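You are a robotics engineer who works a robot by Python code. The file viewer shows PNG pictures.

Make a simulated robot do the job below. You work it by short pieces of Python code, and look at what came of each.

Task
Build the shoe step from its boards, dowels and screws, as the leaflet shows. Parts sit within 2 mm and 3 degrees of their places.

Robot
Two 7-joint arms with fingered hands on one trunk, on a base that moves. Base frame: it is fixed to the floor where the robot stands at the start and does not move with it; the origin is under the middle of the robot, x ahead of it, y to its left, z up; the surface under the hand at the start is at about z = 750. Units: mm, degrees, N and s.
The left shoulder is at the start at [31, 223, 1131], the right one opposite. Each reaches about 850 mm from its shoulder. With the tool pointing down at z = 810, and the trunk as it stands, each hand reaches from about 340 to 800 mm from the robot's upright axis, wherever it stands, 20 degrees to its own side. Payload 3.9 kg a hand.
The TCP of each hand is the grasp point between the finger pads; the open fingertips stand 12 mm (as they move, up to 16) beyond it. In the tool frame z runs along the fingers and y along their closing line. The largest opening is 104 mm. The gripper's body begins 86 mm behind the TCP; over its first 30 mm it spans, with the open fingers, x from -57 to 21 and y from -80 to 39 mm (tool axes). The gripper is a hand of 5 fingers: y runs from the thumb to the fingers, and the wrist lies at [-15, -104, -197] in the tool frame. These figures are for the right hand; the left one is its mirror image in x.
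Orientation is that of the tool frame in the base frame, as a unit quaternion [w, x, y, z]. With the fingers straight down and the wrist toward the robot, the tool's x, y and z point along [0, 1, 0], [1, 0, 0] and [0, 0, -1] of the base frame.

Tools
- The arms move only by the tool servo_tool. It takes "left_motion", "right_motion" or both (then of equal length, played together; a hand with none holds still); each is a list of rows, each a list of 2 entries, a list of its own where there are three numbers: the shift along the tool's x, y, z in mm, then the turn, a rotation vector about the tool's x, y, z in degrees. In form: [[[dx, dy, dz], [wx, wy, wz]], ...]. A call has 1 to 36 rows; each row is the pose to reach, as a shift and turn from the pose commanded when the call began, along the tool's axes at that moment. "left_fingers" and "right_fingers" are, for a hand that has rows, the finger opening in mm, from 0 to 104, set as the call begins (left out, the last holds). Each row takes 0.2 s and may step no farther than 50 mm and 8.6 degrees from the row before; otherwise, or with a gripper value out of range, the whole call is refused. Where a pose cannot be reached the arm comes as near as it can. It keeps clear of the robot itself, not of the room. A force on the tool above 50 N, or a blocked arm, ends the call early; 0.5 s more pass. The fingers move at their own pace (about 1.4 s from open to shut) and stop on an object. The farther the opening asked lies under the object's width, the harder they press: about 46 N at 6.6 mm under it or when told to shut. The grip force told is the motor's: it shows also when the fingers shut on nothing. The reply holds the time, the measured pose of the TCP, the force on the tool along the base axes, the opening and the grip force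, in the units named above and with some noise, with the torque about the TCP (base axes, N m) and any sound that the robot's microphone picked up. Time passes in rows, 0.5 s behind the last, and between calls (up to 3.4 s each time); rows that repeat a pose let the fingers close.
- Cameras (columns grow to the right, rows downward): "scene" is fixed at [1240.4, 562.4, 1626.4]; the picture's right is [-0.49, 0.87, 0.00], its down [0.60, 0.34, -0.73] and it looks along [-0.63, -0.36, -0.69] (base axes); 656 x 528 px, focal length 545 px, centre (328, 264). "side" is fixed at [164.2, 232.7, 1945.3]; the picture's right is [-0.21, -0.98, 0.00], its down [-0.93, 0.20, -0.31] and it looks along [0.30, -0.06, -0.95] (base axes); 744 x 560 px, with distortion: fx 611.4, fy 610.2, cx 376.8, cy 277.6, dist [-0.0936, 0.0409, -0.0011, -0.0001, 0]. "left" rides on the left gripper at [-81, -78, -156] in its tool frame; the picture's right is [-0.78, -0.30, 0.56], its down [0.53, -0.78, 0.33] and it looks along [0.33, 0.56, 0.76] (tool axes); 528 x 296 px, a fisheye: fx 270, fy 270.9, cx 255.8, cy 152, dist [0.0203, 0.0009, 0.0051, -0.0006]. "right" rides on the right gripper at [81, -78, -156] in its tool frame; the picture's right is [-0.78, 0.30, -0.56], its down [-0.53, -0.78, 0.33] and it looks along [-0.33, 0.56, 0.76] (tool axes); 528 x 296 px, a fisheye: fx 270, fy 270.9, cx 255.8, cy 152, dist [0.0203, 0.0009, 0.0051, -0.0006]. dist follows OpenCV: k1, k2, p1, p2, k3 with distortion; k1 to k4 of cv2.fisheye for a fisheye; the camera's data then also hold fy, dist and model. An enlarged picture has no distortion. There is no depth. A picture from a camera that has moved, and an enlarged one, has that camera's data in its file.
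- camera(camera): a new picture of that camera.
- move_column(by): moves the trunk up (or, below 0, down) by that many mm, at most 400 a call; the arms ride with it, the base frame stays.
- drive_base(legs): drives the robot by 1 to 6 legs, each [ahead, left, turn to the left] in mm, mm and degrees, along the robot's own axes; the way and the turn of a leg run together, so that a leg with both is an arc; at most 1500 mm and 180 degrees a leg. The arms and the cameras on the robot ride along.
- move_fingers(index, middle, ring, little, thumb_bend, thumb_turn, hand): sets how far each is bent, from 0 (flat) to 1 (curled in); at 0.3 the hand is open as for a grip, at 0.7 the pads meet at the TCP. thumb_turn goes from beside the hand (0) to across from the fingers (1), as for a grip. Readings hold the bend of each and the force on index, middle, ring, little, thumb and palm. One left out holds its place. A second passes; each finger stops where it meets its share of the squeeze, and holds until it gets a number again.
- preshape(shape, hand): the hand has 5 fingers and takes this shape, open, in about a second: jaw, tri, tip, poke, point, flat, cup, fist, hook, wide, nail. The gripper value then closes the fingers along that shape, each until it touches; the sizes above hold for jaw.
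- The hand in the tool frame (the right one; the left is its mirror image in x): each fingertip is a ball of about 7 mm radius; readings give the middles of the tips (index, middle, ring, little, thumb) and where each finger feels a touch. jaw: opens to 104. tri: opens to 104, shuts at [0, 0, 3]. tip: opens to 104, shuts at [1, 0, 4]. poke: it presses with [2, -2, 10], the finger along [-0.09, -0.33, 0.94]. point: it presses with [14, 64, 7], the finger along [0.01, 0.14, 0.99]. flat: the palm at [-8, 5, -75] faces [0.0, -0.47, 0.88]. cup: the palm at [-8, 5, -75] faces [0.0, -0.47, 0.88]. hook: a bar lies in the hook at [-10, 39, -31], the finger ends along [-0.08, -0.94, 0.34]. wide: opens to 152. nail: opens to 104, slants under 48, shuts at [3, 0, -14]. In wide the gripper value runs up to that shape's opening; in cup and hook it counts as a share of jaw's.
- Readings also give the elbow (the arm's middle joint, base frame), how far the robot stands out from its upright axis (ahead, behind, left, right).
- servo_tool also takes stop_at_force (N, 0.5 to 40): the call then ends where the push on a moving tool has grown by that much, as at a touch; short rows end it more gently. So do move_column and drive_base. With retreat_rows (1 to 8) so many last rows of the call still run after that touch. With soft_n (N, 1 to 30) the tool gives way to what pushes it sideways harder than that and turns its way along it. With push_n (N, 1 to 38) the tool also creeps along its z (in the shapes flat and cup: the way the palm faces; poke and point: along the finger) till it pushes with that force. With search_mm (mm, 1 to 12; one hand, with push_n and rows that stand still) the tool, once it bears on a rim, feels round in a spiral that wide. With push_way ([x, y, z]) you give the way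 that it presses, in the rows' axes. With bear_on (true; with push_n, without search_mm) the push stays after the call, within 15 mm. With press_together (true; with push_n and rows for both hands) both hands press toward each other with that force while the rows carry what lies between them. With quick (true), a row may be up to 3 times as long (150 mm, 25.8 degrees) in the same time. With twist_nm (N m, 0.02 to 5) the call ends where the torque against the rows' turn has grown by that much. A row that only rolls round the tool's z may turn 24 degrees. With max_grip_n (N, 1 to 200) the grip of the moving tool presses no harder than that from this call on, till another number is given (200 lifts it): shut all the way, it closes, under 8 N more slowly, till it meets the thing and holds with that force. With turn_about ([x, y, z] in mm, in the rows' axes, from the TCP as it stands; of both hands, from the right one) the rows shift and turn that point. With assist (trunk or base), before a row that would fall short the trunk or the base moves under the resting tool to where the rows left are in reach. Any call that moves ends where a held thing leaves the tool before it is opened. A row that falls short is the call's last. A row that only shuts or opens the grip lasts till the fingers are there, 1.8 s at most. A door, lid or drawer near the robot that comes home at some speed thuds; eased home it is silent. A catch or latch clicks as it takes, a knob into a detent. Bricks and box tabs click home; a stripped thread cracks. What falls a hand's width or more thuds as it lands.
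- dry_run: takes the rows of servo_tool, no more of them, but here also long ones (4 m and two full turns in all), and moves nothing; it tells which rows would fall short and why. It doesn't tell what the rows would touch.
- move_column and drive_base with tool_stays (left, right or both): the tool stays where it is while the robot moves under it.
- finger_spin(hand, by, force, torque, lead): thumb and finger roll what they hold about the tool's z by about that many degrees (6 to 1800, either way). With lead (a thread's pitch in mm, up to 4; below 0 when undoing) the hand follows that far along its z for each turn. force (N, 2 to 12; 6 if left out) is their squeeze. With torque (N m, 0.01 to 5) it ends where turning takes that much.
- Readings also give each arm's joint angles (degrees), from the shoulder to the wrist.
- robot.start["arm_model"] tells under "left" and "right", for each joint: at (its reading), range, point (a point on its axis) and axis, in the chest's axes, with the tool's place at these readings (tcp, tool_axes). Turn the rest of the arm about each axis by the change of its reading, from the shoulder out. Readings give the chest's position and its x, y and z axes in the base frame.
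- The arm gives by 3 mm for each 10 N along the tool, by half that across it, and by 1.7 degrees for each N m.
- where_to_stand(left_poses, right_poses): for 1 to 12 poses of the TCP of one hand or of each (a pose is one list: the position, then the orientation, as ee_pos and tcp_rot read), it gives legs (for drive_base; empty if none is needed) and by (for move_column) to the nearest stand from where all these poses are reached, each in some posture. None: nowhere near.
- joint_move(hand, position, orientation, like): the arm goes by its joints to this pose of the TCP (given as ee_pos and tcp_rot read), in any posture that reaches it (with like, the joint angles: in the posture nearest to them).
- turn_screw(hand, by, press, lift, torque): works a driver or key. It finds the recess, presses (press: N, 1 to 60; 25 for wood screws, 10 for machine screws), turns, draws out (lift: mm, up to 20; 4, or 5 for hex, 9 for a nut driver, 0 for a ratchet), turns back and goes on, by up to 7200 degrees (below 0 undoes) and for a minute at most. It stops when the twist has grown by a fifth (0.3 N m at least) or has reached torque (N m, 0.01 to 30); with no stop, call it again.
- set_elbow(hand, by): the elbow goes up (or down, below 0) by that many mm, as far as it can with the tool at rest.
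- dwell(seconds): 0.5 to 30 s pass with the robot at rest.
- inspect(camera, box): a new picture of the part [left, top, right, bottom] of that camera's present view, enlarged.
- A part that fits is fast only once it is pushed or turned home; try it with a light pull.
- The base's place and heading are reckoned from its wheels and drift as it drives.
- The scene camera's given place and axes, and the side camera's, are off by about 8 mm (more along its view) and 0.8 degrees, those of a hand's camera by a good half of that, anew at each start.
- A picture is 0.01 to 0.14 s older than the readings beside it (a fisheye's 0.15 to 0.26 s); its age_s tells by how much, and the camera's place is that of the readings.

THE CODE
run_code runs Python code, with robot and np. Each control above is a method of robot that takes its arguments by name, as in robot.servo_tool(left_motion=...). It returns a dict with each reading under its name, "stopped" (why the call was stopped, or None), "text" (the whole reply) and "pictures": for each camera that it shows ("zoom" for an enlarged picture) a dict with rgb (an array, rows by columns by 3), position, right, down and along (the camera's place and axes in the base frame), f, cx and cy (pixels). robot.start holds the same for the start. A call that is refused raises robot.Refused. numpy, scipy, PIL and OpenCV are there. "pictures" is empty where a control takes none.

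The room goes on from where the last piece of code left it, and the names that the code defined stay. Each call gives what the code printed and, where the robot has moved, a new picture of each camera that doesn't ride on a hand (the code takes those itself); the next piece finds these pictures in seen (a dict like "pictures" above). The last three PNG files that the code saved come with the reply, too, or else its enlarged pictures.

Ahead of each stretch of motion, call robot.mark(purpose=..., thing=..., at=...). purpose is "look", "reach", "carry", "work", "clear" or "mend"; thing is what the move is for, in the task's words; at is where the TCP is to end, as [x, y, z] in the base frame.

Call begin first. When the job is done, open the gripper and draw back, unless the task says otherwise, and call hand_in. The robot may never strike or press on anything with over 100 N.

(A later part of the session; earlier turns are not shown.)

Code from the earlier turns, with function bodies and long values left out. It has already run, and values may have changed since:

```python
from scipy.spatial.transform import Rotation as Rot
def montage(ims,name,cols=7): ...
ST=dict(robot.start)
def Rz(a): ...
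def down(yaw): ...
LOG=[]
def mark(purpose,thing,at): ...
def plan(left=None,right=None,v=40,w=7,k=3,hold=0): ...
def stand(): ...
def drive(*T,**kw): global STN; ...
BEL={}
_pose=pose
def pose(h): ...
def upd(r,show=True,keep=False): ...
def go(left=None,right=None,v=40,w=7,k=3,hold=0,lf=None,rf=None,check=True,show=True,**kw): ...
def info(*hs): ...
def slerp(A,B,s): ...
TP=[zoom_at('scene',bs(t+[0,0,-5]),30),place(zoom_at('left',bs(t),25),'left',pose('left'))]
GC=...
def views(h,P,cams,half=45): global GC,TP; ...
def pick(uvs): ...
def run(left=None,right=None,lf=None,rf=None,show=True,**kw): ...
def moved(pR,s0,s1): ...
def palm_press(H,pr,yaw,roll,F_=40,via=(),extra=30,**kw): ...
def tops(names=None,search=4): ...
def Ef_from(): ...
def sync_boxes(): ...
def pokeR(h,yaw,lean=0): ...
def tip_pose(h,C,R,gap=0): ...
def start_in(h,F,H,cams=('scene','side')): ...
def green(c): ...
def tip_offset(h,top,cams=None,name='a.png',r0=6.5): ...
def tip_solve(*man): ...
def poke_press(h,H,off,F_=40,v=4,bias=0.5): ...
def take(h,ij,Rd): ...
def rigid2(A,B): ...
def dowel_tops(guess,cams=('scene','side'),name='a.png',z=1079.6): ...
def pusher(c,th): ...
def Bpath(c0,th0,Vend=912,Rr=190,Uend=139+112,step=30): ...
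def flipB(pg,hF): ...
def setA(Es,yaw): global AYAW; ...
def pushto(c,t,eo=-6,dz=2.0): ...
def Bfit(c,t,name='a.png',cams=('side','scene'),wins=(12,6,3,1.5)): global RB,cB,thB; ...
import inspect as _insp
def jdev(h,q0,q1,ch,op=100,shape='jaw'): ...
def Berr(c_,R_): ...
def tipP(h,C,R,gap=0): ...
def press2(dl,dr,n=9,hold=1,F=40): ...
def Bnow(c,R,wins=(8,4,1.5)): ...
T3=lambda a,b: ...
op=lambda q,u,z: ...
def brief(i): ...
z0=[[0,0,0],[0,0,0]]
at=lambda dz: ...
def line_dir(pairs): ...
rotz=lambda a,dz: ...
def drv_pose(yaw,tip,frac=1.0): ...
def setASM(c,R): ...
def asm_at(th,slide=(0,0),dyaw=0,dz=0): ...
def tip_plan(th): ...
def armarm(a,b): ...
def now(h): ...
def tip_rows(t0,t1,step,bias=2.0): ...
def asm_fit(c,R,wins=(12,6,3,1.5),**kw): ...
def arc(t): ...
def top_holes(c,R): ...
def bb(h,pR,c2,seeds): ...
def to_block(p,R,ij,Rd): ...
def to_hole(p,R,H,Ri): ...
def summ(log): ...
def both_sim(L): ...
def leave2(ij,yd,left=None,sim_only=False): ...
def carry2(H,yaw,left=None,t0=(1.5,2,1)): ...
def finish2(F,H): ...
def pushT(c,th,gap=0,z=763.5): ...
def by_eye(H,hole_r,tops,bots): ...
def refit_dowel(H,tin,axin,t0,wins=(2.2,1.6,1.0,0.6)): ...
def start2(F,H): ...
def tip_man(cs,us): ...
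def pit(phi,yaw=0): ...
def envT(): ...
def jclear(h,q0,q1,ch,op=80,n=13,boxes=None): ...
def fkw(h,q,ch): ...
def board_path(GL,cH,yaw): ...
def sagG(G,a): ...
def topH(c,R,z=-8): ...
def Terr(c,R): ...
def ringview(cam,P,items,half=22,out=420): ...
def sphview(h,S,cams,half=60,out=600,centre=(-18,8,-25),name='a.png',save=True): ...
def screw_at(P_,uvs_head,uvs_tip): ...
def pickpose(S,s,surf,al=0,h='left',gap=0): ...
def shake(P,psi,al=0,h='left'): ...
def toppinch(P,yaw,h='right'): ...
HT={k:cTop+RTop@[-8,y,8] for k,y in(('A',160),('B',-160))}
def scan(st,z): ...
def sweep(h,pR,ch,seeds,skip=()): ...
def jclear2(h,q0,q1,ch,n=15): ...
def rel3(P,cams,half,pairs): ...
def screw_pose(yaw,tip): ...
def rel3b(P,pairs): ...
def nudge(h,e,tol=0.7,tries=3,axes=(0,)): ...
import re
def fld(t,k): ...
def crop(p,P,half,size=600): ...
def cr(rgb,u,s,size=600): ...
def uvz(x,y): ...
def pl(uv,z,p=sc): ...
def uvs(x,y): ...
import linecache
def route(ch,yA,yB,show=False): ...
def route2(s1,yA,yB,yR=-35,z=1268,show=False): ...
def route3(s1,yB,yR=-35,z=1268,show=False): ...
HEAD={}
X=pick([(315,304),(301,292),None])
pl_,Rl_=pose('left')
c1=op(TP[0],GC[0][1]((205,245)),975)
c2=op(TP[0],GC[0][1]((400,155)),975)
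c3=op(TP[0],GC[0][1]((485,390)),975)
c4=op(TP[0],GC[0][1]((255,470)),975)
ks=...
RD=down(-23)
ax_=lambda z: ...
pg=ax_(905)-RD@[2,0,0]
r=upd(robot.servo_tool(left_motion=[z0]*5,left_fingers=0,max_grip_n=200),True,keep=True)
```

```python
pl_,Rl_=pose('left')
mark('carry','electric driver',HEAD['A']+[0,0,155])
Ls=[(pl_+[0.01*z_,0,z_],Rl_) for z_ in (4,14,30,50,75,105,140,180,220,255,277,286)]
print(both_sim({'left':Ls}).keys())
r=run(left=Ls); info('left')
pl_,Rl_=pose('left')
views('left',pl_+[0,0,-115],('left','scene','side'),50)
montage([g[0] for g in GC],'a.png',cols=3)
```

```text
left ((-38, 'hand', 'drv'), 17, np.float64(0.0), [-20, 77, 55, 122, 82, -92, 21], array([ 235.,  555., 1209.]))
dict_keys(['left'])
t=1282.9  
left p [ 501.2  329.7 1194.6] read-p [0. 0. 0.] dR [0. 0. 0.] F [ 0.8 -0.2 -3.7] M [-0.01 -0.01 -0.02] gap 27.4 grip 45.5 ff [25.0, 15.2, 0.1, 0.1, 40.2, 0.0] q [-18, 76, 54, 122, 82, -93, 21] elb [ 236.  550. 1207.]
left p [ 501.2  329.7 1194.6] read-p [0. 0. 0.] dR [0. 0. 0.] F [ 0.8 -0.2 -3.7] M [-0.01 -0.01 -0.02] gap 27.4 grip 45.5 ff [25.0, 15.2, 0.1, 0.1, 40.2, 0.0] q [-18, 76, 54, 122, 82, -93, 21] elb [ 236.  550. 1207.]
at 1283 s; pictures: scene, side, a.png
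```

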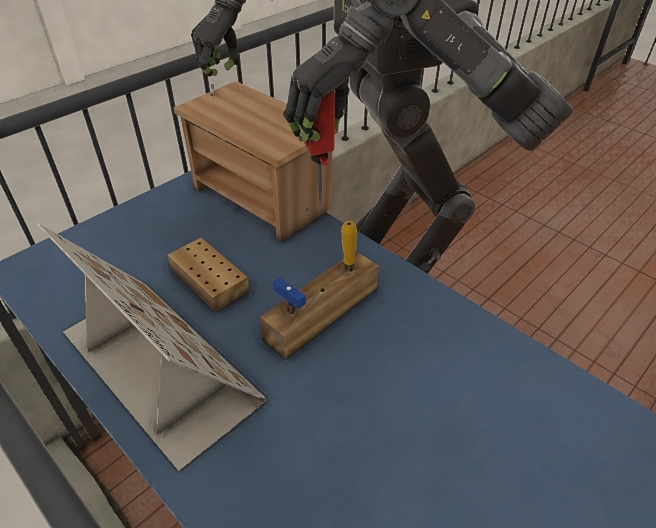

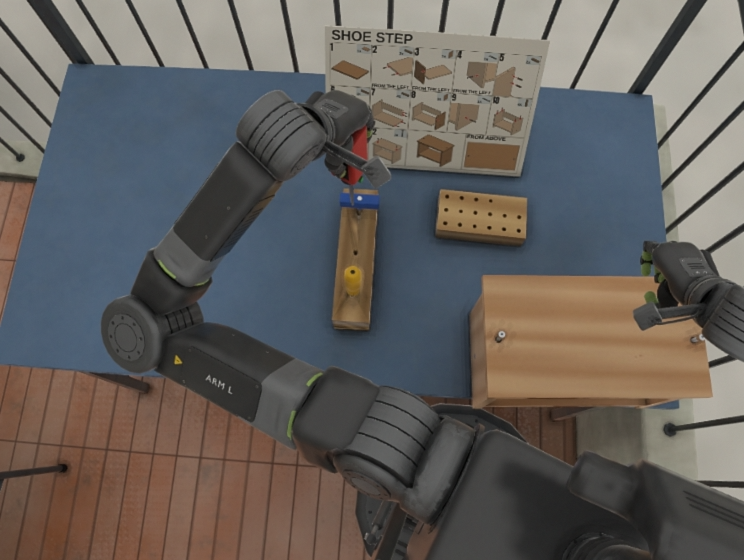

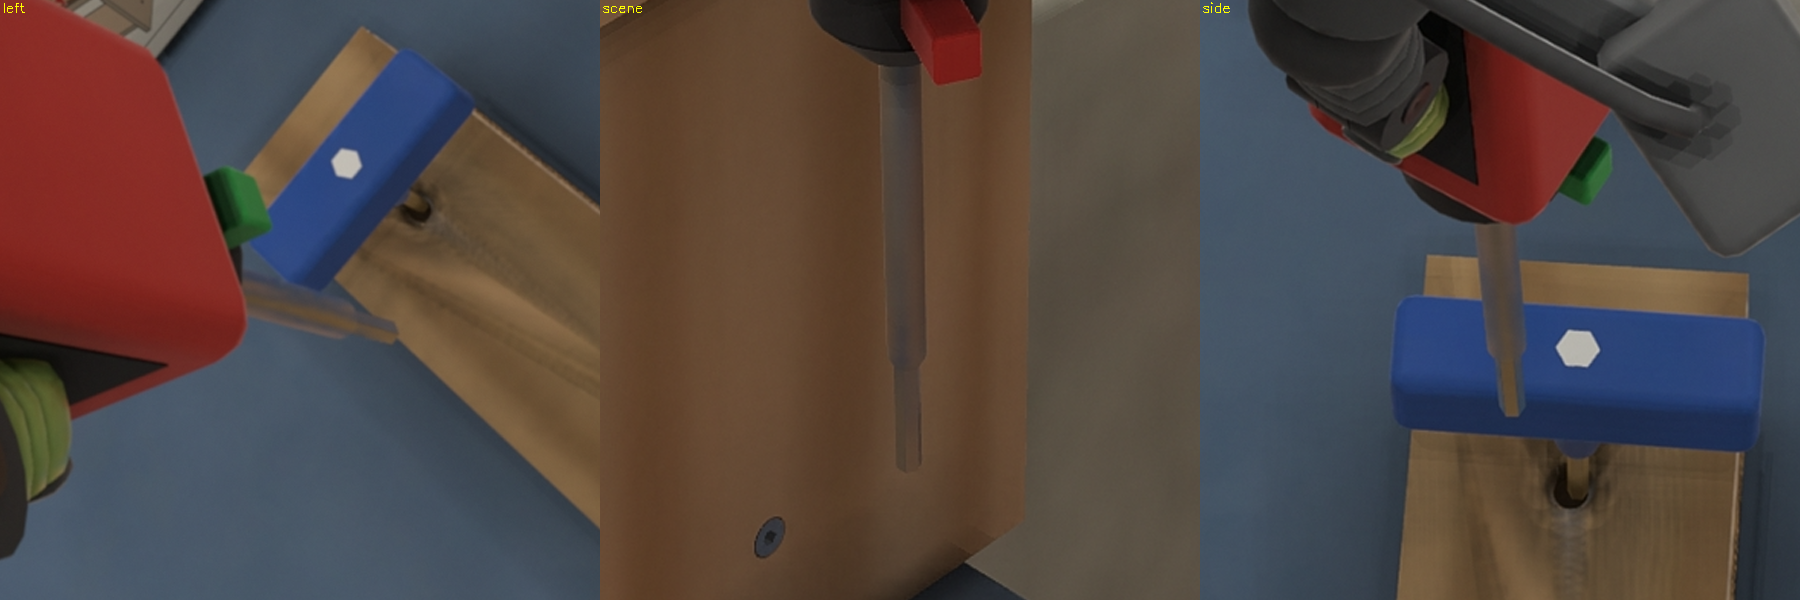

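```python
Xt=pick([(391,332),(309,466),(312,406)]); axD=line_dir({0:((246,287),(391,332)),1:((301,70),(309,466)),2:((297,228),(312,406))})
TIP=Rl_.T@(Xt-pl_); AXH=Rl_.T@axD; print(TIP.round(1),AXH.round(3),Xt)
s0=(*stand()[0],stand()[1]); print(s0)
for s1 in [(-245,55,-50),(-250,52,-50),(-250,55,-51)]:
    p1,R1=moved((pl_,Rl_),s0,s1); print(s1,(p1+R1@TIP).round(0),moved(pose('right'),s0,s1)[0].round(0),moved((np.array([141,-412,1246.]),np.eye(3)),s0,s1)[0].round(0))
print(HEAD)
```

```text
[ 498.    328.87 1043.12] [0.62, 0.23, 0.42]
[ -2.   -2.6 151.5] [-0.01 -0.02  1.  ] [ 498.    328.87 1043.12]
(np.float64(17.058313468606137), np.float64(51.43926804011275), np.float64(-23.52852052282362))
(-245, 55, -50) [ 309.   89. 1043.] [  -4. -251. 1098.] [-341. -415. 1246.]
(-250, 52, -50) [ 304.   86. 1043.] [  -9. -254. 1098.] [-346. -418. 1246.]
(-250, 55, -51) [ 305.   79. 1043.] [ -14. -255. 1098.] [-354. -413. 1246.]
{'B': array([ 318.66, -235.09, 1021.08]), 'A': array([ 305.38,   83.87, 1021.2 ])}
at 1283 s; pictures: none, as the robot has not moved
```

```python
mark('carry','electric driver',HEAD['A']+[0,0,173])
r=drive((-248,53,-50.3)); BEL.clear(); info('left','right'); print(r['stopped'])
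pl_,Rl_=pose('left'); print('tip',pl_+Rl_@TIP)
views('left',HEAD['A']+[0,0,10],('left','scene','side','right'),35)
montage([g[0] for g in GC],'a.png',cols=2)
```

```text
t=1285.2  
legs [[-214.8, -159.4, -26.8]] stand (array([-246.36,   60.06]), np.float64(-52.537734298015614))
left p [ 311.2   65.5 1195.8] read-p [0. 0. 0.] dR [0. 0. 0.] F [-0.6  0.7 -2.9] M [ 0.    0.   -0.03] gap 26.3 grip 46.3 ff [24.5, 17.3, 1.4, 0.1, 42.6, 0.0] q [-18, 76, 54, 122, 82, -93, 21] elb [ 191.  388. 1209.]
right p [ -16.9 -258.7 1096.7] read-p [0. 0. 0.] dR [0. 0. 0.] F [0.8 0.4 0.6] M [ 0.02 -0.01 -0.01] gap 23.1 grip 0.1 ff [0.0, 0.1, 0.0, 0.0, 0.0, 0.0] q [84, 31, -79, 124, 57, -83, 64] elb [-360. -409. 1246.]
None
tip [ 308.17   66.66 1044.32]
Traceback (most recent call last):
  File "code615", line 5, in <module>
    views('left',HEAD['A']+[0,0,10],('left','scene','side','right'),35)
    ~~~~~^^^^^^^^^^^^^^^^^^^^^^^^^^^^^^^^^^^^^^^^^^^^^^^^^^^^^^^^^^^^^^
  File "code189", line 5, in views
    q=zoom_at(k,bs(P),half+4); q=place(q,k,pose(k)) if k in('left','right') else q
                                 ~~~~~^^^^^^^^^^^^^
  File "code51", line 10, in place
    t,Rm=cam_in_hand(h); q=dict(p); q['position']=bs(pR[0]+pR[1]@t); q['right'],q['down'],q['along']=(RT@pR[1]@Rm).T; return q
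                           ~~~~^^^
TypeError: 'NoneType' object is not iterable
at 1285 s; pictures: scene, side, 4579_zoom.png, 4581_zoom.png, 4583_zoom.png
```

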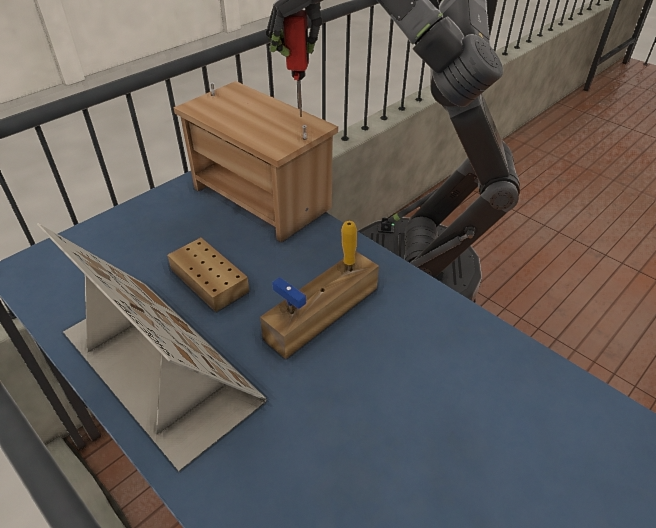

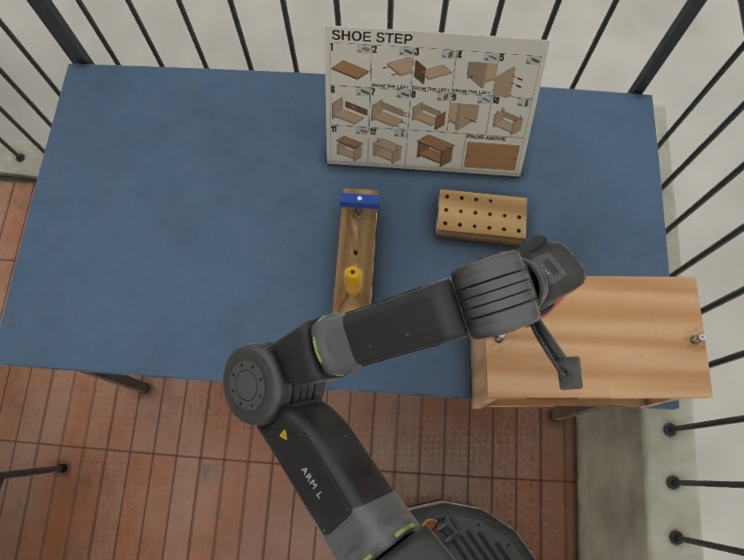

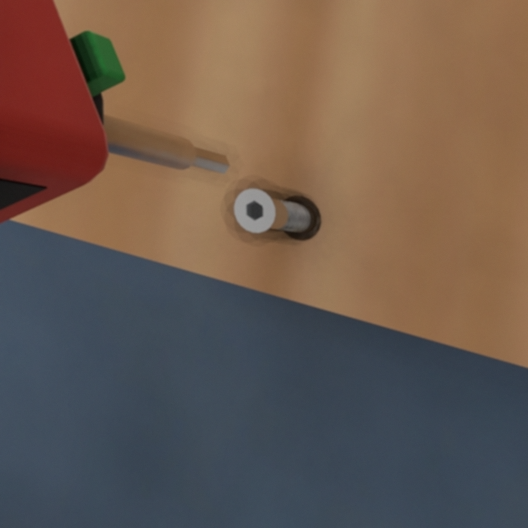

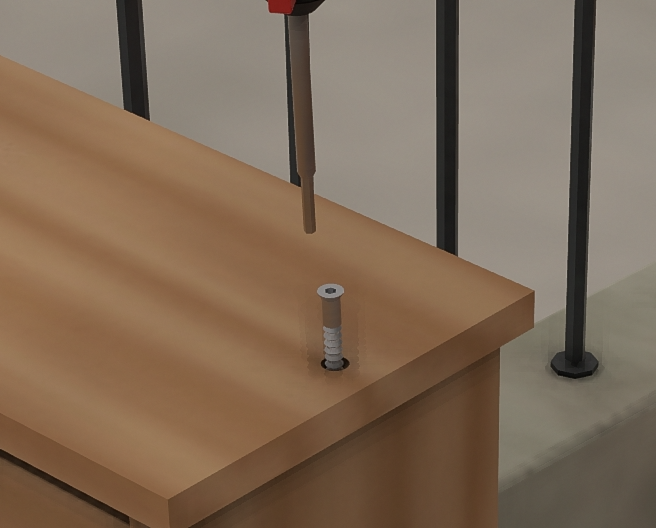

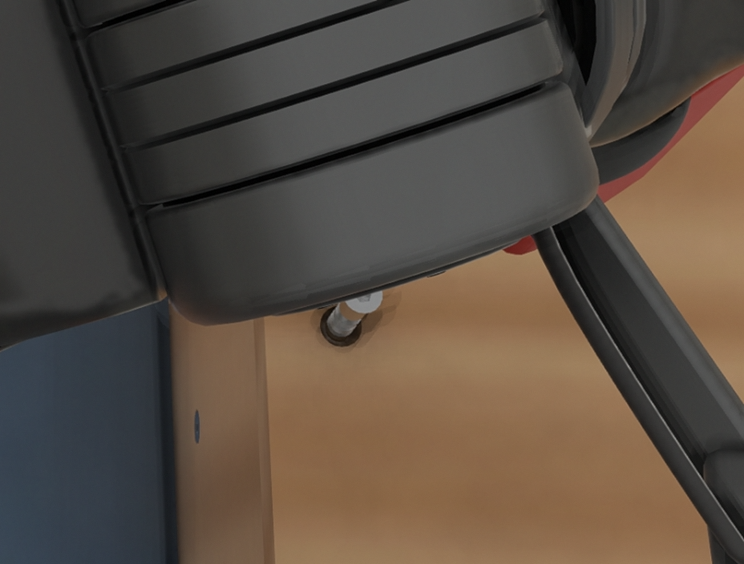

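```python
views('left',HEAD['A']+[0,-5,14],('left','scene'),35)
montage([g[0] for g in GC],'a.png',cols=2)
```

```text
at 1285 s; pictures: a.png
```

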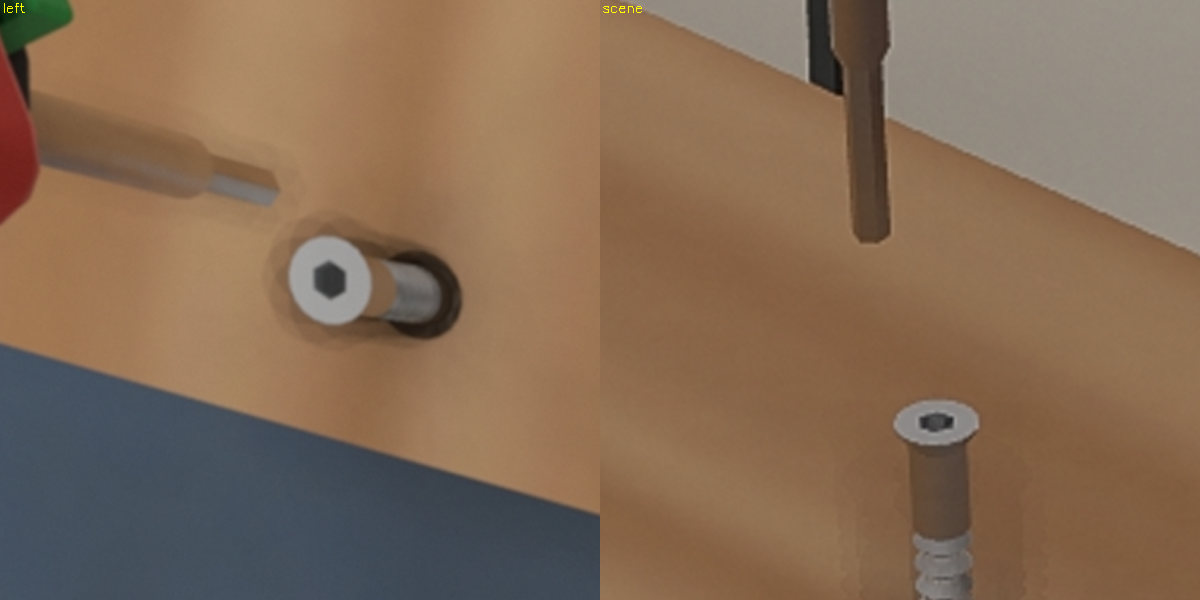

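```python
e=rel3b(HEAD['A'],{0:((263,188),(330,280)),1:((271,235),(336,422))})
print('believed',pl_+Rl_@TIP-HEAD['A'])
axD=Rl_@AXH; print(axD)
Qr=Rot.from_rotvec(np.cross(axD,[0,0,-1.])).as_matrix()
tipb=pl_+Rl_@TIP; tgt=tipb-e+[0,0,6]; R1=Qr@Rl_; p1=tgt-R1@TIP
mark('reach','screw A in the top',p1)
r=go(left=[(p1+[0,0,4],R1),(p1,R1)],v=8,w=2,k=1,hold=1)
views('left',HEAD['A']+[0,0,5],('left','scene'),22)
montage([g[0] for g in GC],'a.png',cols=2)
```

```text
rel [ 2.26 -8.54 21.74] res [ 0.22  0.39 -0.55 -0.1 ]
believed [  2.79 -17.21  23.12]
[-0.02  0.01 -1.  ]
t=1286.1  
left p [ 306.5   75.9 1180.1] read-p [-0.5  0.3 -0.4] dR [ 0.2 -0.   0.1] F [ 0.2 -0.1 -2.6] M [-0.03 -0.01  0.01] gap 26.3 grip 46.1 ff [24.4, 17.2, 1.4, 0.0, 42.6, 0.0] q [-18, 71, 56, 125, 79, -94, 19] elb [ 176.  389. 1181.]
at 1286 s; pictures: scene, side, a.png
```

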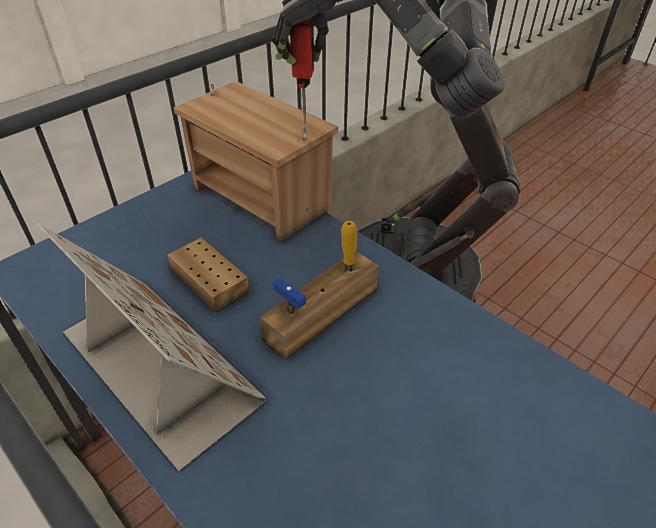

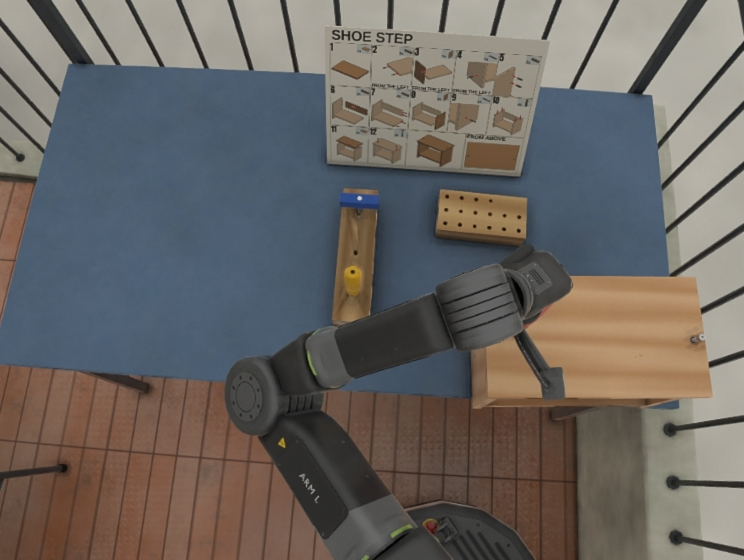

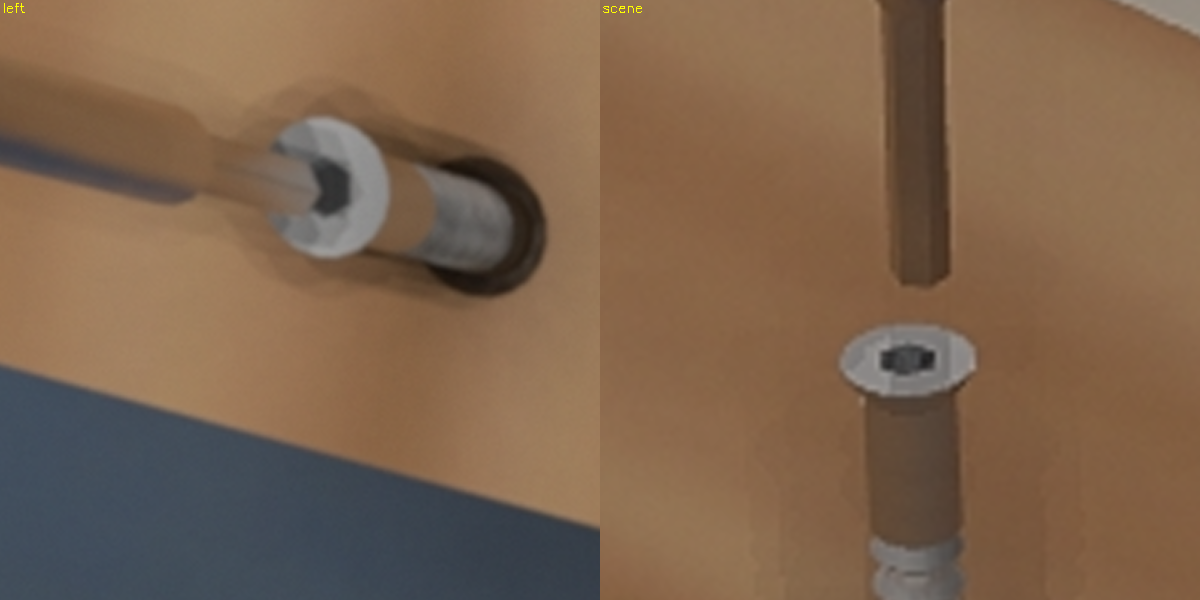

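```python
e=rel3b(HEAD['A'],{0:((294,187),(327,187)),1:((320,272),(308,360))})
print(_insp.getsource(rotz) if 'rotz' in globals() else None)
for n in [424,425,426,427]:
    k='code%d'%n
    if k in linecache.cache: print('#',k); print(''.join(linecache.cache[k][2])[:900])
```

```text
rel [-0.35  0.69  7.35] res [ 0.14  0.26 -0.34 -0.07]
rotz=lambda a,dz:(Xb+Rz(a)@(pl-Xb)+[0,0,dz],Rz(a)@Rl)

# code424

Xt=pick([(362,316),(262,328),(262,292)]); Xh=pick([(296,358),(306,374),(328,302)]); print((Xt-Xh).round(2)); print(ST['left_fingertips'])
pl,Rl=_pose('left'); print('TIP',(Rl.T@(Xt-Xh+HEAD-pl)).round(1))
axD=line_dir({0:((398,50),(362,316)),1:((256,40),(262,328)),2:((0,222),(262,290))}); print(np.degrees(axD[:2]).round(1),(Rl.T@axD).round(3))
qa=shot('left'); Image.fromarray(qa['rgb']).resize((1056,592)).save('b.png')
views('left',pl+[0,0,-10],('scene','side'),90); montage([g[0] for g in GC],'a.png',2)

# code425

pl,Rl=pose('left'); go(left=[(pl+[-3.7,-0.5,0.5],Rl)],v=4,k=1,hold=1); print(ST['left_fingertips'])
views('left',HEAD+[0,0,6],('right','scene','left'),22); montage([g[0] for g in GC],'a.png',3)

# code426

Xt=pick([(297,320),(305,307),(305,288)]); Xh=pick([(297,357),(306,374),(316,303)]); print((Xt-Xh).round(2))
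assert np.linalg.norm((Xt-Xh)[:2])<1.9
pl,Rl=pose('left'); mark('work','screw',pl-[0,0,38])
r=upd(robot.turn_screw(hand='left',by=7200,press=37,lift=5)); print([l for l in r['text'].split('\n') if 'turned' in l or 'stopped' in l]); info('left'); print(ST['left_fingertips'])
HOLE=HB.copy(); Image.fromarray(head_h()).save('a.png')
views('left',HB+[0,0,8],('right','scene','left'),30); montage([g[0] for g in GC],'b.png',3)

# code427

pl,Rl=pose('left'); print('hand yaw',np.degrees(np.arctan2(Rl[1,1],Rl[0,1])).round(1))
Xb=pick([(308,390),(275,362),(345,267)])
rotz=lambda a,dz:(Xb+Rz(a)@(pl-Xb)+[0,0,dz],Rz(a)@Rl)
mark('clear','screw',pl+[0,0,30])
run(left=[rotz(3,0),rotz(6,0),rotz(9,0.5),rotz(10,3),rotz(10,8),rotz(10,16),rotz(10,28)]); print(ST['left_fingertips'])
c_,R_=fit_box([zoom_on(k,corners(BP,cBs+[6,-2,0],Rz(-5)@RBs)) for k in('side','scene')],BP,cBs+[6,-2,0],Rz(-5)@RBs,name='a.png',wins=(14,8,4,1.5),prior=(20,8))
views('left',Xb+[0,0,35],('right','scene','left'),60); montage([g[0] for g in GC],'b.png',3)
at 1286 s; pictures: none, as the robot has not moved
```

```python
pl_,Rl_=pose('left'); DOFF=_pose('left')[0]+_pose('left')[1]@TIP-(HEAD['A']+e); print('reading-true',DOFF)
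mark('work','screw A in the top',pl_-[0,0,39])
r=upd(robot.turn_screw(hand='left',by=7200,press=37,lift=5)); print([l for l in r['text'].split('\n') if 'turned' in l or 'stopped' in l or 'heard' in l]); BEL.pop('left',None); info('left'); print(ST['left_fingertips'])
views('left',HT['A']+[0,-3,8],('left','scene'),30); ims=[g[0] for g in GC]
montage(ims,'a.png',2)
```

```text
reading-true [ 0.39 -8.61 -0.37]
t=1340.6 STOPPED: the twist has grown {'heard': 'click', 'turned': 0.0}
['heard: click', 'turned: 0.0', 'stopped: the twist has grown']
left p [ 307.5   81.2 1136.1] read-p [0. 0. 0.] dR [0. 0. 0.] F [-0.6  0.3 -4.7] M [0.04 0.15 0.47] gap 28.0 grip 46.0 ff [46.3, 10.7, 0.1, 0.0, 58.4, 0.0] q [-19, 62, 53, 130, 69, -93, 21] elb [ 155.  392. 1133.]
[[-7.1, 25.1, 3.9], [9.7, 17.1, 2.6], [26.5, 15.0, 0.2], [42.6, 40.6, -11.2], [-20.1, -24.1, 0.4]]
at 1341 s; pictures: scene, side, a.png
```

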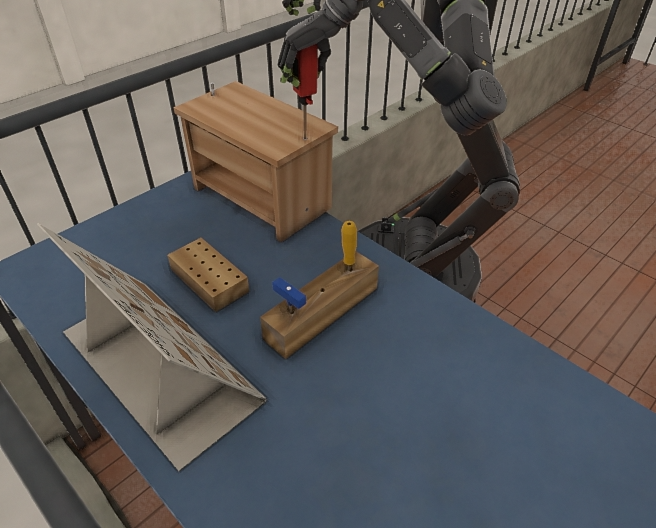

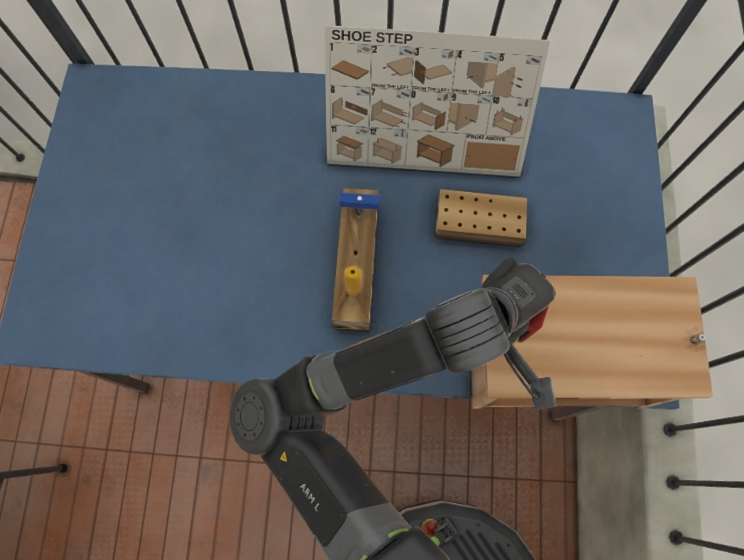

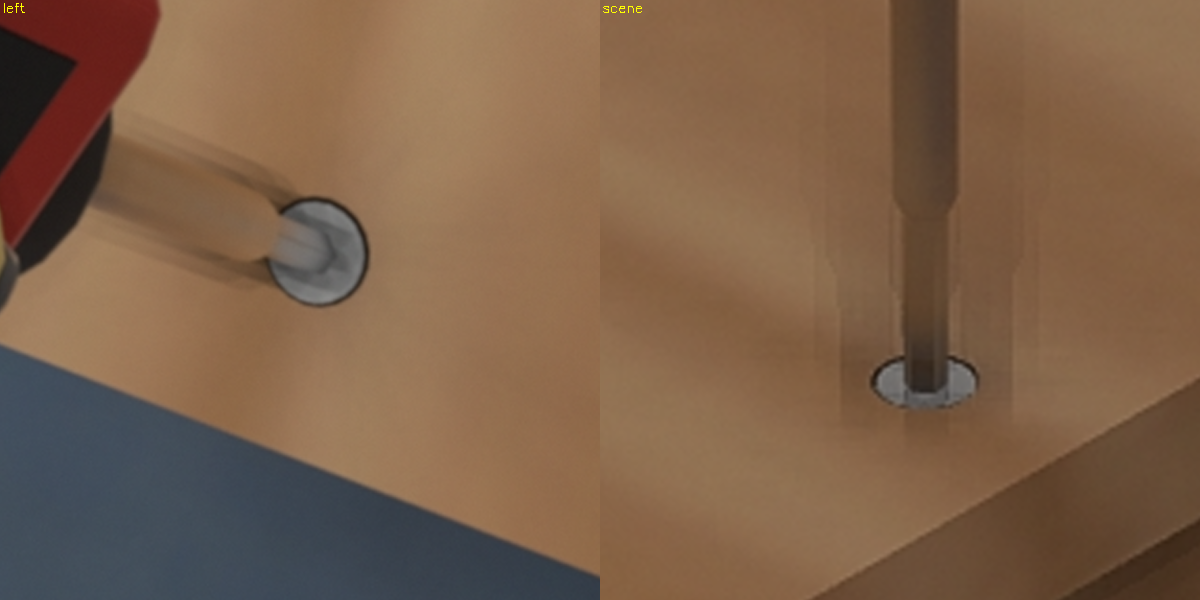

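```python
pl_,Rl_=pose('left'); print('hand yaw',np.degrees(np.arctan2(Rl_[1,1],Rl_[0,1])).round(1))
Xb=HT['A']+DOFF
rotz=lambda a,dz:(Xb+Rz(a)@(pl_-Xb)+[0,0,dz],Rz(a)@Rl_)
mark('clear','screw A in the top',pl_+[0,0,50])
run(left=[rotz(3,0),rotz(6,0),rotz(9,0.5),rotz(10,3),rotz(10,8),rotz(10,16),rotz(10,30),rotz(10,44),rotz(10,52)]); print(ST['left_fingertips'],fld(LOG[-1],'left_touch'))
pl_,Rl_=pose('left')
views('left',HT['A']+[0,0,70],('left','scene'),75); ims=[g[0] for g in GC]
montage(ims,'a.png',2)
```

```text
hand yaw -45.9
t=1342.7  
left p [ 306.1   81.4 1187. ] read-p [0. 0. 0.] dR [0. 0. 0.] F [-0.7  0.1 -3.1] M [-0.01 -0.03 -0.01] gap 26.5 grip 46.3 ff [31.4, 12.3, 0.0, 0.0, 43.8, 0.0] q [-14, 71, 54, 130, 71, -100, 34] elb [ 181.  385. 1178.]
[[-7.1, 25.1, 3.9], [9.3, 19.2, 3.1], [26.5, 15.0, 0.2], [42.6, 40.6, -11.2], [-17.8, -24.8, 1.2]] [[-7.9, 22.4, 4.2], [9.5, 15.2, 2.6], -, -, [-16.0, -20.4, 1.4]]
at 1343 s; pictures: scene, side, a.png
```

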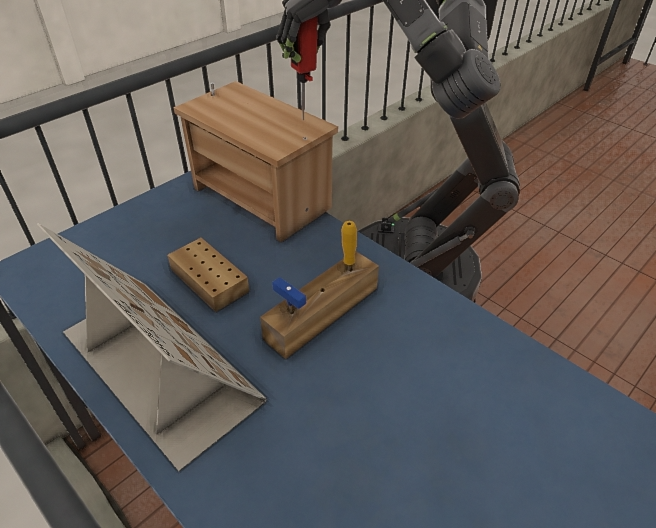

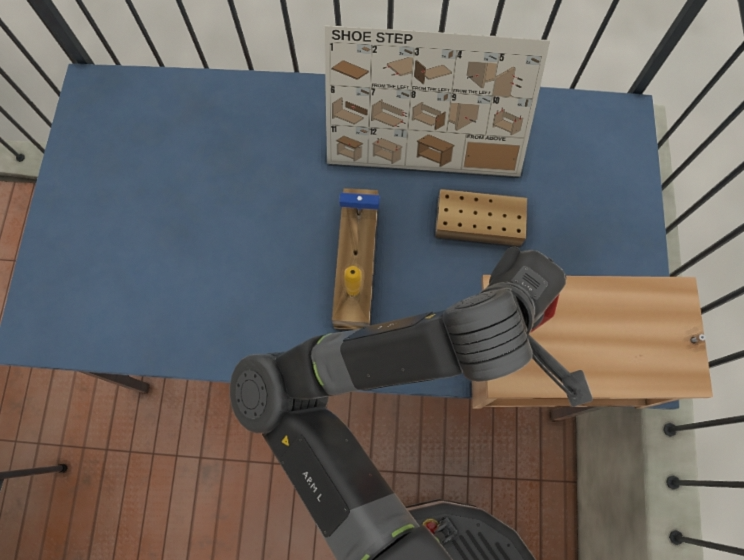

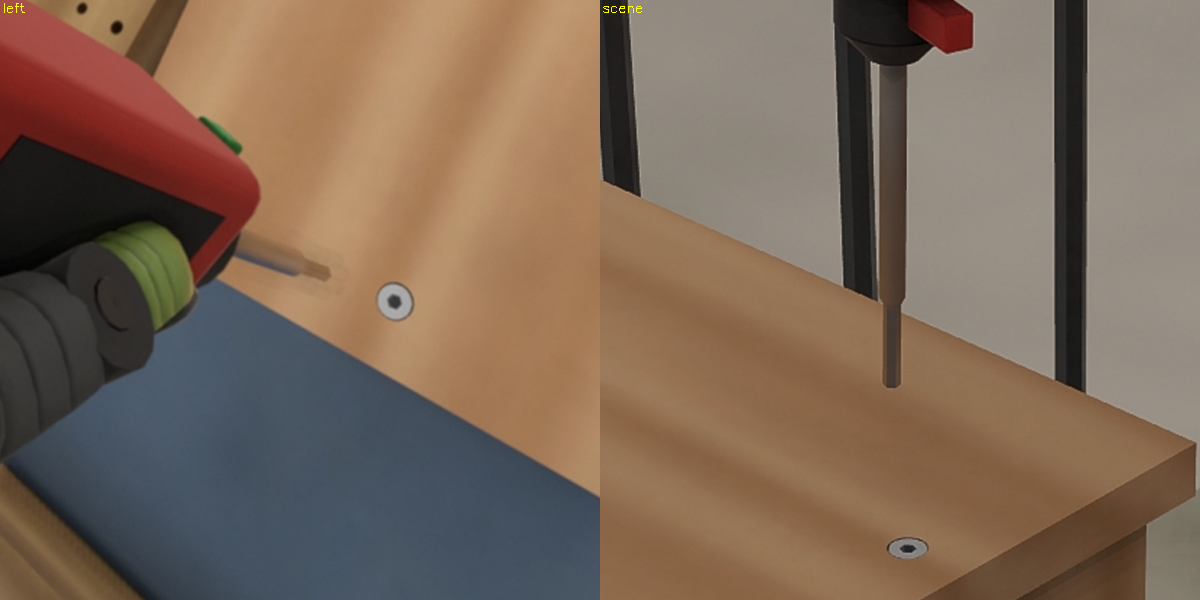

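```python
for i in list(range(100,108))+list(range(150,160))+list(range(331,338))+list(range(len(LOG)-4,len(LOG))):
    t=LOG[i]; ft=eval(fld(t,'left_fingertips'))
    print(i,fld(t,'time_s'),fld(t,'left_finger_gap'),fld(t,'left_bend'),ft[0],ft[1],ft[2],ft[4],fld(t,'left_finger forces'),fld(t,'left_moment'))
```

```text
100 222.1 25.0 [0.57, 0.57, 0.65, 0.65, 0.55, 1.0] [-7.0, 24.0, 4.8] [10.1, 23.9, 3.7] [27.2, 14.4, 0.8] [-0.7, -25.7, 3.2] [25.3, 16.0, 0.0, 0.1, 41.2, 0.0] [0.01, 0.0, 0.01]
101 224.6 24.9 [0.57, 0.57, 0.65, 0.65, 0.55, 1.0] [-5.4, 22.7, 4.3] [9.9, 22.8, 3.4] [27.2, 14.4, 0.8] [-1.9, -25.9, 2.7] [25.6, 15.9, 0.0, 0.0, 41.4, 0.1] [0.0, -0.01, 0.05]
102 227.8 24.9 [0.57, 0.57, 0.65, 0.65, 0.55, 1.0] [-5.4, 22.7, 4.3] [11.2, 23.4, 4.0] [27.2, 14.4, 0.8] [-0.1, -26.4, 3.3] [25.2, 17.8, 0.1, 0.0, 43.0, 0.0] [-0.01, 0.01, 0.0]
103 229.3 24.9 [0.57, 0.57, 0.65, 0.65, 0.55, 1.0] [-5.4, 22.7, 4.3] [11.2, 23.4, 4.0] [27.2, 14.4, 0.8] [-0.1, -26.4, 3.3] [25.2, 17.8, 0.0, 0.1, 43.0, 0.0] [0.0, -0.01, 0.01]
104 306.7 24.3 [0.57, 0.57, 0.65, 0.65, 0.55, 1.0] [-7.8, 24.5, 5.7] [10.2, 24.0, 4.2] [27.2, 14.4, 0.8] [-0.9, -25.9, 3.0] [26.8, 15.8, 0.1, 0.0, 42.6, 0.1] [0.02, -0.01, 0.01]
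105 310.1 24.3 [0.57, 0.57, 0.65, 0.65, 0.55, 1.0] [-7.8, 24.5, 5.7] [10.2, 24.0, 4.2] [27.2, 14.4, 0.8] [-0.9, -25.9, 3.0] [26.7, 15.8, 0.1, 0.1, 42.7, 0.0] [0.0, 0.02, 0.02]
106 314.3 24.4 [0.57, 0.57, 0.65, 0.65, 0.55, 1.0] [-7.8, 24.5, 5.7] [10.2, 24.0, 4.2] [27.2, 14.4, 0.8] [-0.9, -25.9, 3.0] [26.6, 15.6, 0.0, 0.0, 42.1, 0.0] [0.01, 0.0, 0.02]
107 316.5 24.4 [0.57, 0.57, 0.65, 0.65, 0.55, 1.0] [-7.8, 24.5, 5.7] [10.2, 24.0, 4.2] [27.2, 14.4, 0.8] [-0.9, -25.9, 3.0] [26.6, 15.6, 0.1, 0.1, 42.0, 0.0] [-0.01, -0.04, -0.01]
150 433.0 24.4 [0.57, 0.56, 0.63, 0.66, 0.58, 1.0] [-6.8, 24.2, 5.7] [11.8, 23.9, 4.6] [28.4, 15.7, 0.9] [0.9, -26.2, 2.2] [26.2, 16.6, 0.1, 8.9, 43.2, 1.1] [0.79, -0.09, -0.01]
151 435.6 24.4 [0.57, 0.56, 0.63, 0.66, 0.58, 1.0] [-6.8, 24.2, 5.7] [11.8, 23.9, 4.6] [28.4, 15.7, 0.9] [0.9, -26.2, 2.2] [26.3, 16.5, 0.1, 9.1, 43.0, 1.1] [0.79, -0.09, 0.02]
152 441.3 24.5 [0.57, 0.56, 0.64, 0.65, 0.58, 1.0] [-7.9, 23.1, 5.4] [10.8, 24.7, 4.1] [28.5, 15.2, 0.8] [3.3, -24.7, 1.9] [25.3, 16.8, 0.2, 0.0, 42.3, 0.0] [0.0, -0.01, 0.01]
153 442.5 24.5 [0.57, 0.56, 0.64, 0.65, 0.58, 1.0] [-6.8, 24.1, 4.3] [10.8, 24.7, 4.1] [28.5, 15.2, 0.8] [1.3, -26.0, 2.3] [26.5, 15.0, 0.0, 0.1, 41.7, 0.1] [0.03, -0.01, 0.01]
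154 443.2 24.5 [0.57, 0.56, 0.64, 0.65, 0.58, 1.0] [-6.8, 24.1, 4.3] [10.8, 24.7, 4.1] [28.5, 15.2, 0.8] [1.3, -26.0, 2.3] [26.7, 15.1, 0.0, 0.1, 41.5, 0.0] [0.02, 0.01, -0.04]
155 470.8 23.9 [0.56, 0.62, 0.64, 0.65, 0.55, 0.92] [-4.1, 24.2, 5.0] [10.1, 18.2, 3.3] [28.5, 15.2, 0.8] [-16.6, -24.0, 1.6] [44.8, 12.7, 0.0, 0.1, 56.2, 0.0] [-0.06, -0.23, 0.53]
156 473.1 23.9 [0.56, 0.62, 0.64, 0.65, 0.55, 0.92] [-4.1, 24.2, 5.0] [10.1, 18.2, 3.3] [28.5, 15.2, 0.8] [-16.3, -23.8, 1.0] [44.8, 13.3, 0.0, 0.0, 59.7, 0.1] [0.1, -0.16, 0.39]
157 474.8 24.0 [0.56, 0.62, 0.64, 0.65, 0.55, 0.92] [-4.1, 24.2, 5.0] [10.1, 18.2, 3.3] [28.5, 15.2, 0.8] [-16.3, -23.8, 1.0] [48.1, 13.3, 0.0, 0.1, 61.9, 0.3] [0.18, -0.08, 0.62]
158 476.7 24.0 [0.56, 0.62, 0.64, 0.65, 0.55, 0.92] [-3.0, 24.1, 5.2] [10.1, 18.2, 3.3] [28.5, 15.2, 0.8] [-17.5, -23.7, 0.6] [53.3, 13.2, 0.1, 0.0, 67.8, 0.5] [0.33, 0.06, 0.92]
159 478.8 23.7 [0.56, 0.62, 0.64, 0.65, 0.55, 0.91] [-3.2, 24.8, 3.7] [10.1, 18.2, 3.3] [28.5, 15.2, 0.8] [-17.5, -23.7, 0.6] [66.1, 12.7, 0.1, 0.0, 79.0, 1.0] [0.07, 0.3, 1.11]
331 907.1 28.4 [0.56, 0.55, 0.61, 0.61, 0.55, 1.0] [-8.4, 26.3, 3.6] [7.2, 26.7, 5.0] [28.2, 19.7, -1.0] [-1.6, -23.6, 2.4] [24.8, 17.8, 0.1, 0.0, 42.8, 1.3] [0.04, -0.01, 0.03]
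332 908.0 27.3 [0.56, 0.58, 0.61, 0.61, 0.55, 0.97] [-5.4, 25.5, 4.5] [11.7, 23.3, 4.0] [28.2, 19.7, -1.0] [-8.6, -24.3, 3.6] [26.9, 14.6, 0.0, 0.1, 41.8, 1.2] [0.0, -0.01, 0.01]
333 908.7 27.4 [0.56, 0.57, 0.61, 0.61, 0.55, 0.98] [-5.4, 25.5, 4.5] [10.2, 23.9, 3.7] [28.2, 19.7, -1.0] [-4.9, -24.2, 2.7] [25.6, 17.8, 0.0, 0.0, 43.5, 1.1] [0.04, -0.03, 0.0]
334 932.5 27.2 [0.55, 0.61, 0.61, 0.61, 0.55, 0.91] [-4.5, 27.1, 3.6] [10.8, 19.1, 3.3] [28.2, 19.7, -1.0] [-17.8, -23.0, 0.7] [46.8, 12.2, 0.1, 0.0, 60.4, 5.5] [0.06, 0.09, 0.52]
335 934.3 27.6 [0.55, 0.6, 0.61, 0.61, 0.55, 0.92] [-5.0, 27.0, 3.4] [11.3, 19.4, 2.8] [28.2, 19.7, -1.0] [-16.4, -22.7, 0.9] [38.7, 13.3, 0.0, 0.0, 52.4, 4.9] [0.03, -0.01, 0.01]
336 938.8 27.5 [0.55, 0.6, 0.61, 0.61, 0.55, 0.92] [-6.6, 26.7, 4.2] [11.3, 19.4, 2.8] [28.2, 19.7, -1.0] [-17.1, -22.2, 0.6] [37.2, 11.2, 0.0, 0.0, 48.1, 4.5] [0.02, -0.03, 0.03]
337 942.7 27.2 [0.55, 0.61, 0.61, 0.61, 0.55, 0.91] [-6.6, 26.7, 4.2] [11.3, 19.4, 2.8] [28.2, 19.7, -1.0] [-17.3, -21.5, 1.7] [36.6, 11.8, 0.0, 0.1, 48.1, 4.2] [0.09, -0.15, 0.01]
479 1285.2 26.3 [0.58, 0.57, 0.64, 0.46, 0.55, 1.0] [-5.3, 22.9, 4.5] [10.6, 23.7, 4.4] [27.7, 16.4, -0.9] [0.1, -27.2, 1.7] [24.5, 17.3, 1.4, 0.1, 42.6, 0.0] [0.0, 0.0, -0.03]
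480 1286.1 26.3 [0.58, 0.57, 0.64, 0.46, 0.56, 1.0] [-5.3, 22.9, 4.5] [10.6, 23.7, 4.4] [27.7, 16.4, -0.9] [0.1, -27.2, 1.7] [24.4, 17.2, 1.4, 0.0, 42.6, 0.0] [-0.03, 0.0, 0.01]
481 1340.6 28.0 [0.56, 0.63, 0.64, 0.46, 0.55, 0.89] [-7.1, 25.1, 3.9] [9.7, 17.1, 2.6] [26.5, 15.0, 0.2] [-20.1, -24.1, 0.4] [46.3, 10.7, 0.1, 0.0, 58.4, 0.0] [0.08, 0.13, 0.47]
482 1342.7 26.5 [0.56, 0.62, 0.64, 0.46, 0.55, 0.91] [-7.1, 25.1, 3.9] [9.3, 19.2, 3.1] [26.5, 15.0, 0.2] [-17.8, -24.8, 1.2] [31.4, 12.3, 0.0, 0.0, 43.8, 0.0] [-0.02, -0.03, -0.01]
at 1343 s; pictures: none, as the robot has not moved
```

```python
e=rel3b(HT['A'],{0:((322,273),(395,302)),1:((292,384),(308,548))}); Xt=HT['A']+e
axD=line_dir({0:((240,243),(322,273)),1:((293,68),(292,384))})
TIP=Rl_.T@(Xt+DOFF-pl_); AXH=Rl_.T@axD; print(TIP.round(1),AXH.round(3),np.degrees(axD[:2]).round(1))
print(pick([(322,273),(292,384)]),pick([(395,302),(308,548)]))
for yB in (-60,-70,-80,-90):
    pB,RB=drv_pose(yB,HEAD['B']+DOFF+[0,0,14]); 
    Wl=[(0.5*(pl_+pB)+[10,0,10],slerp(Rl_,RB,0.55)),(pB+[0,12,5],RB),(pB,RB)]
    L=plan(Wl+[(pB-[0,0,50],RB)],None,v=32,w=6); L['right']=[pose('right')]*len(L['left']); print(yB); o=both_sim(L)
```

```text
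rel [ 4.43 -0.05 48.59] res [ 0.07  0.3  -0.38 -0.07]
[ -4.9  -2.6 148.8] [ 0.01 -0.03  1.  ] [ 2.1 -0.2]
[ 307.45   78.78 1037.37] [3.58, 3.58]
[303.    78.24 988.32] [3.61, 3.61]
[ 307.45   78.78 1037.37] [303.    78.24 988.32]
-60
left ((182, 'hand', 'top'), 10, np.float64(0.0), [-53, 136, 43, 90, 95, -39, 37], array([ 235.,  152., 1407.]))
right ((140, 'elbow', 'handrail'), 19, np.float64(0.0), [84, 31, -79, 124, 57, -83, 64], array([-358., -409., 1246.]))
arm-arm (199, 'cam', 'hand')
-70
left ((182, 'hand', 'top'), 11, np.float64(0.0), [-55, 135, 45, 87, 106, -38, 17], array([ 240.,  157., 1397.]))
right ((140, 'elbow', 'handrail'), 19, np.float64(0.0), [84, 31, -79, 124, 57, -83, 64], array([-358., -409., 1246.]))
arm-arm (211, 'cam', 'hand')
-80
left ((182, 'hand', 'top'), 8, np.float64(0.0), [-58, 134, 49, 82, 117, -39, -3], array([ 245.,  156., 1385.]))
right ((140, 'elbow', 'handrail'), 19, np.float64(0.0), [84, 31, -79, 124, 57, -83, 64], array([-358., -409., 1246.]))
arm-arm (225, 'cam', 'hand')
-90
left ((182, 'hand', 'top'), 4, np.float64(0.0), [-61, 134, 52, 77, 127, -43, -22], array([ 248.,  151., 1374.]))
right ((140, 'elbow', 'handrail'), 19, np.float64(0.0), [84, 31, -79, 124, 57, -83, 64], array([-358., -409., 1246.]))
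arm-arm (242, 'cam', 'hand')
at 1343 s; pictures: none, as the robot has not moved
```

```python
pB,RB=drv_pose(-65,HEAD['B']+DOFF+[0,0,14])
Wl=[(0.5*(pl_+pB)+[10,0,8],slerp(Rl_,RB,0.55)),(pB+[0,14,4],RB),(pB,RB)]
L=plan(Wl,None,v=26,w=5); o=both_sim(L); print(np.abs(np.diff([l[2] for l in o['left']],axis=0)).max(0).round(0))
mark('carry','electric driver to screw B',pB)
r=go(left=Wl,v=26,w=5,hold=1); print(ST['left_fingertips'])
views('left',HEAD['B']+[0,0,8],('left','scene','side'),32)
montage([g[0] for g in GC],'a.png',3)
```

```text
left ((232, 'hand', 'top'), 11, np.float64(0.0), [-50, 136, 47, 86, 105, -44, 23], array([ 232.,  161., 1416.]))
[4. 7. 5. 4. 3. 7. 3.]
t=1346.8  
left p [ 324.8 -239.8 1183.5] read-p [-0.5  1.2  3.8] dR [-0.   0.1 -0.1] F [ 0.4 -0.3 -3.5] M [ 0.02 -0.04  0.  ] gap 25.7 grip 46.3 ff [34.3, 9.5, 0.0, 0.1, 43.7, 0.1] q [-50, 135, 48, 86, 105, -45, 23] elb [ 232.  161. 1414.]
[[-7.1, 25.1, 3.9], [11.1, 18.2, 3.2], [26.5, 15.0, 0.2], [42.6, 40.6, -11.2], [-20.5, -23.3, 0.2]]
at 1347 s; pictures: scene, side, a.png
```

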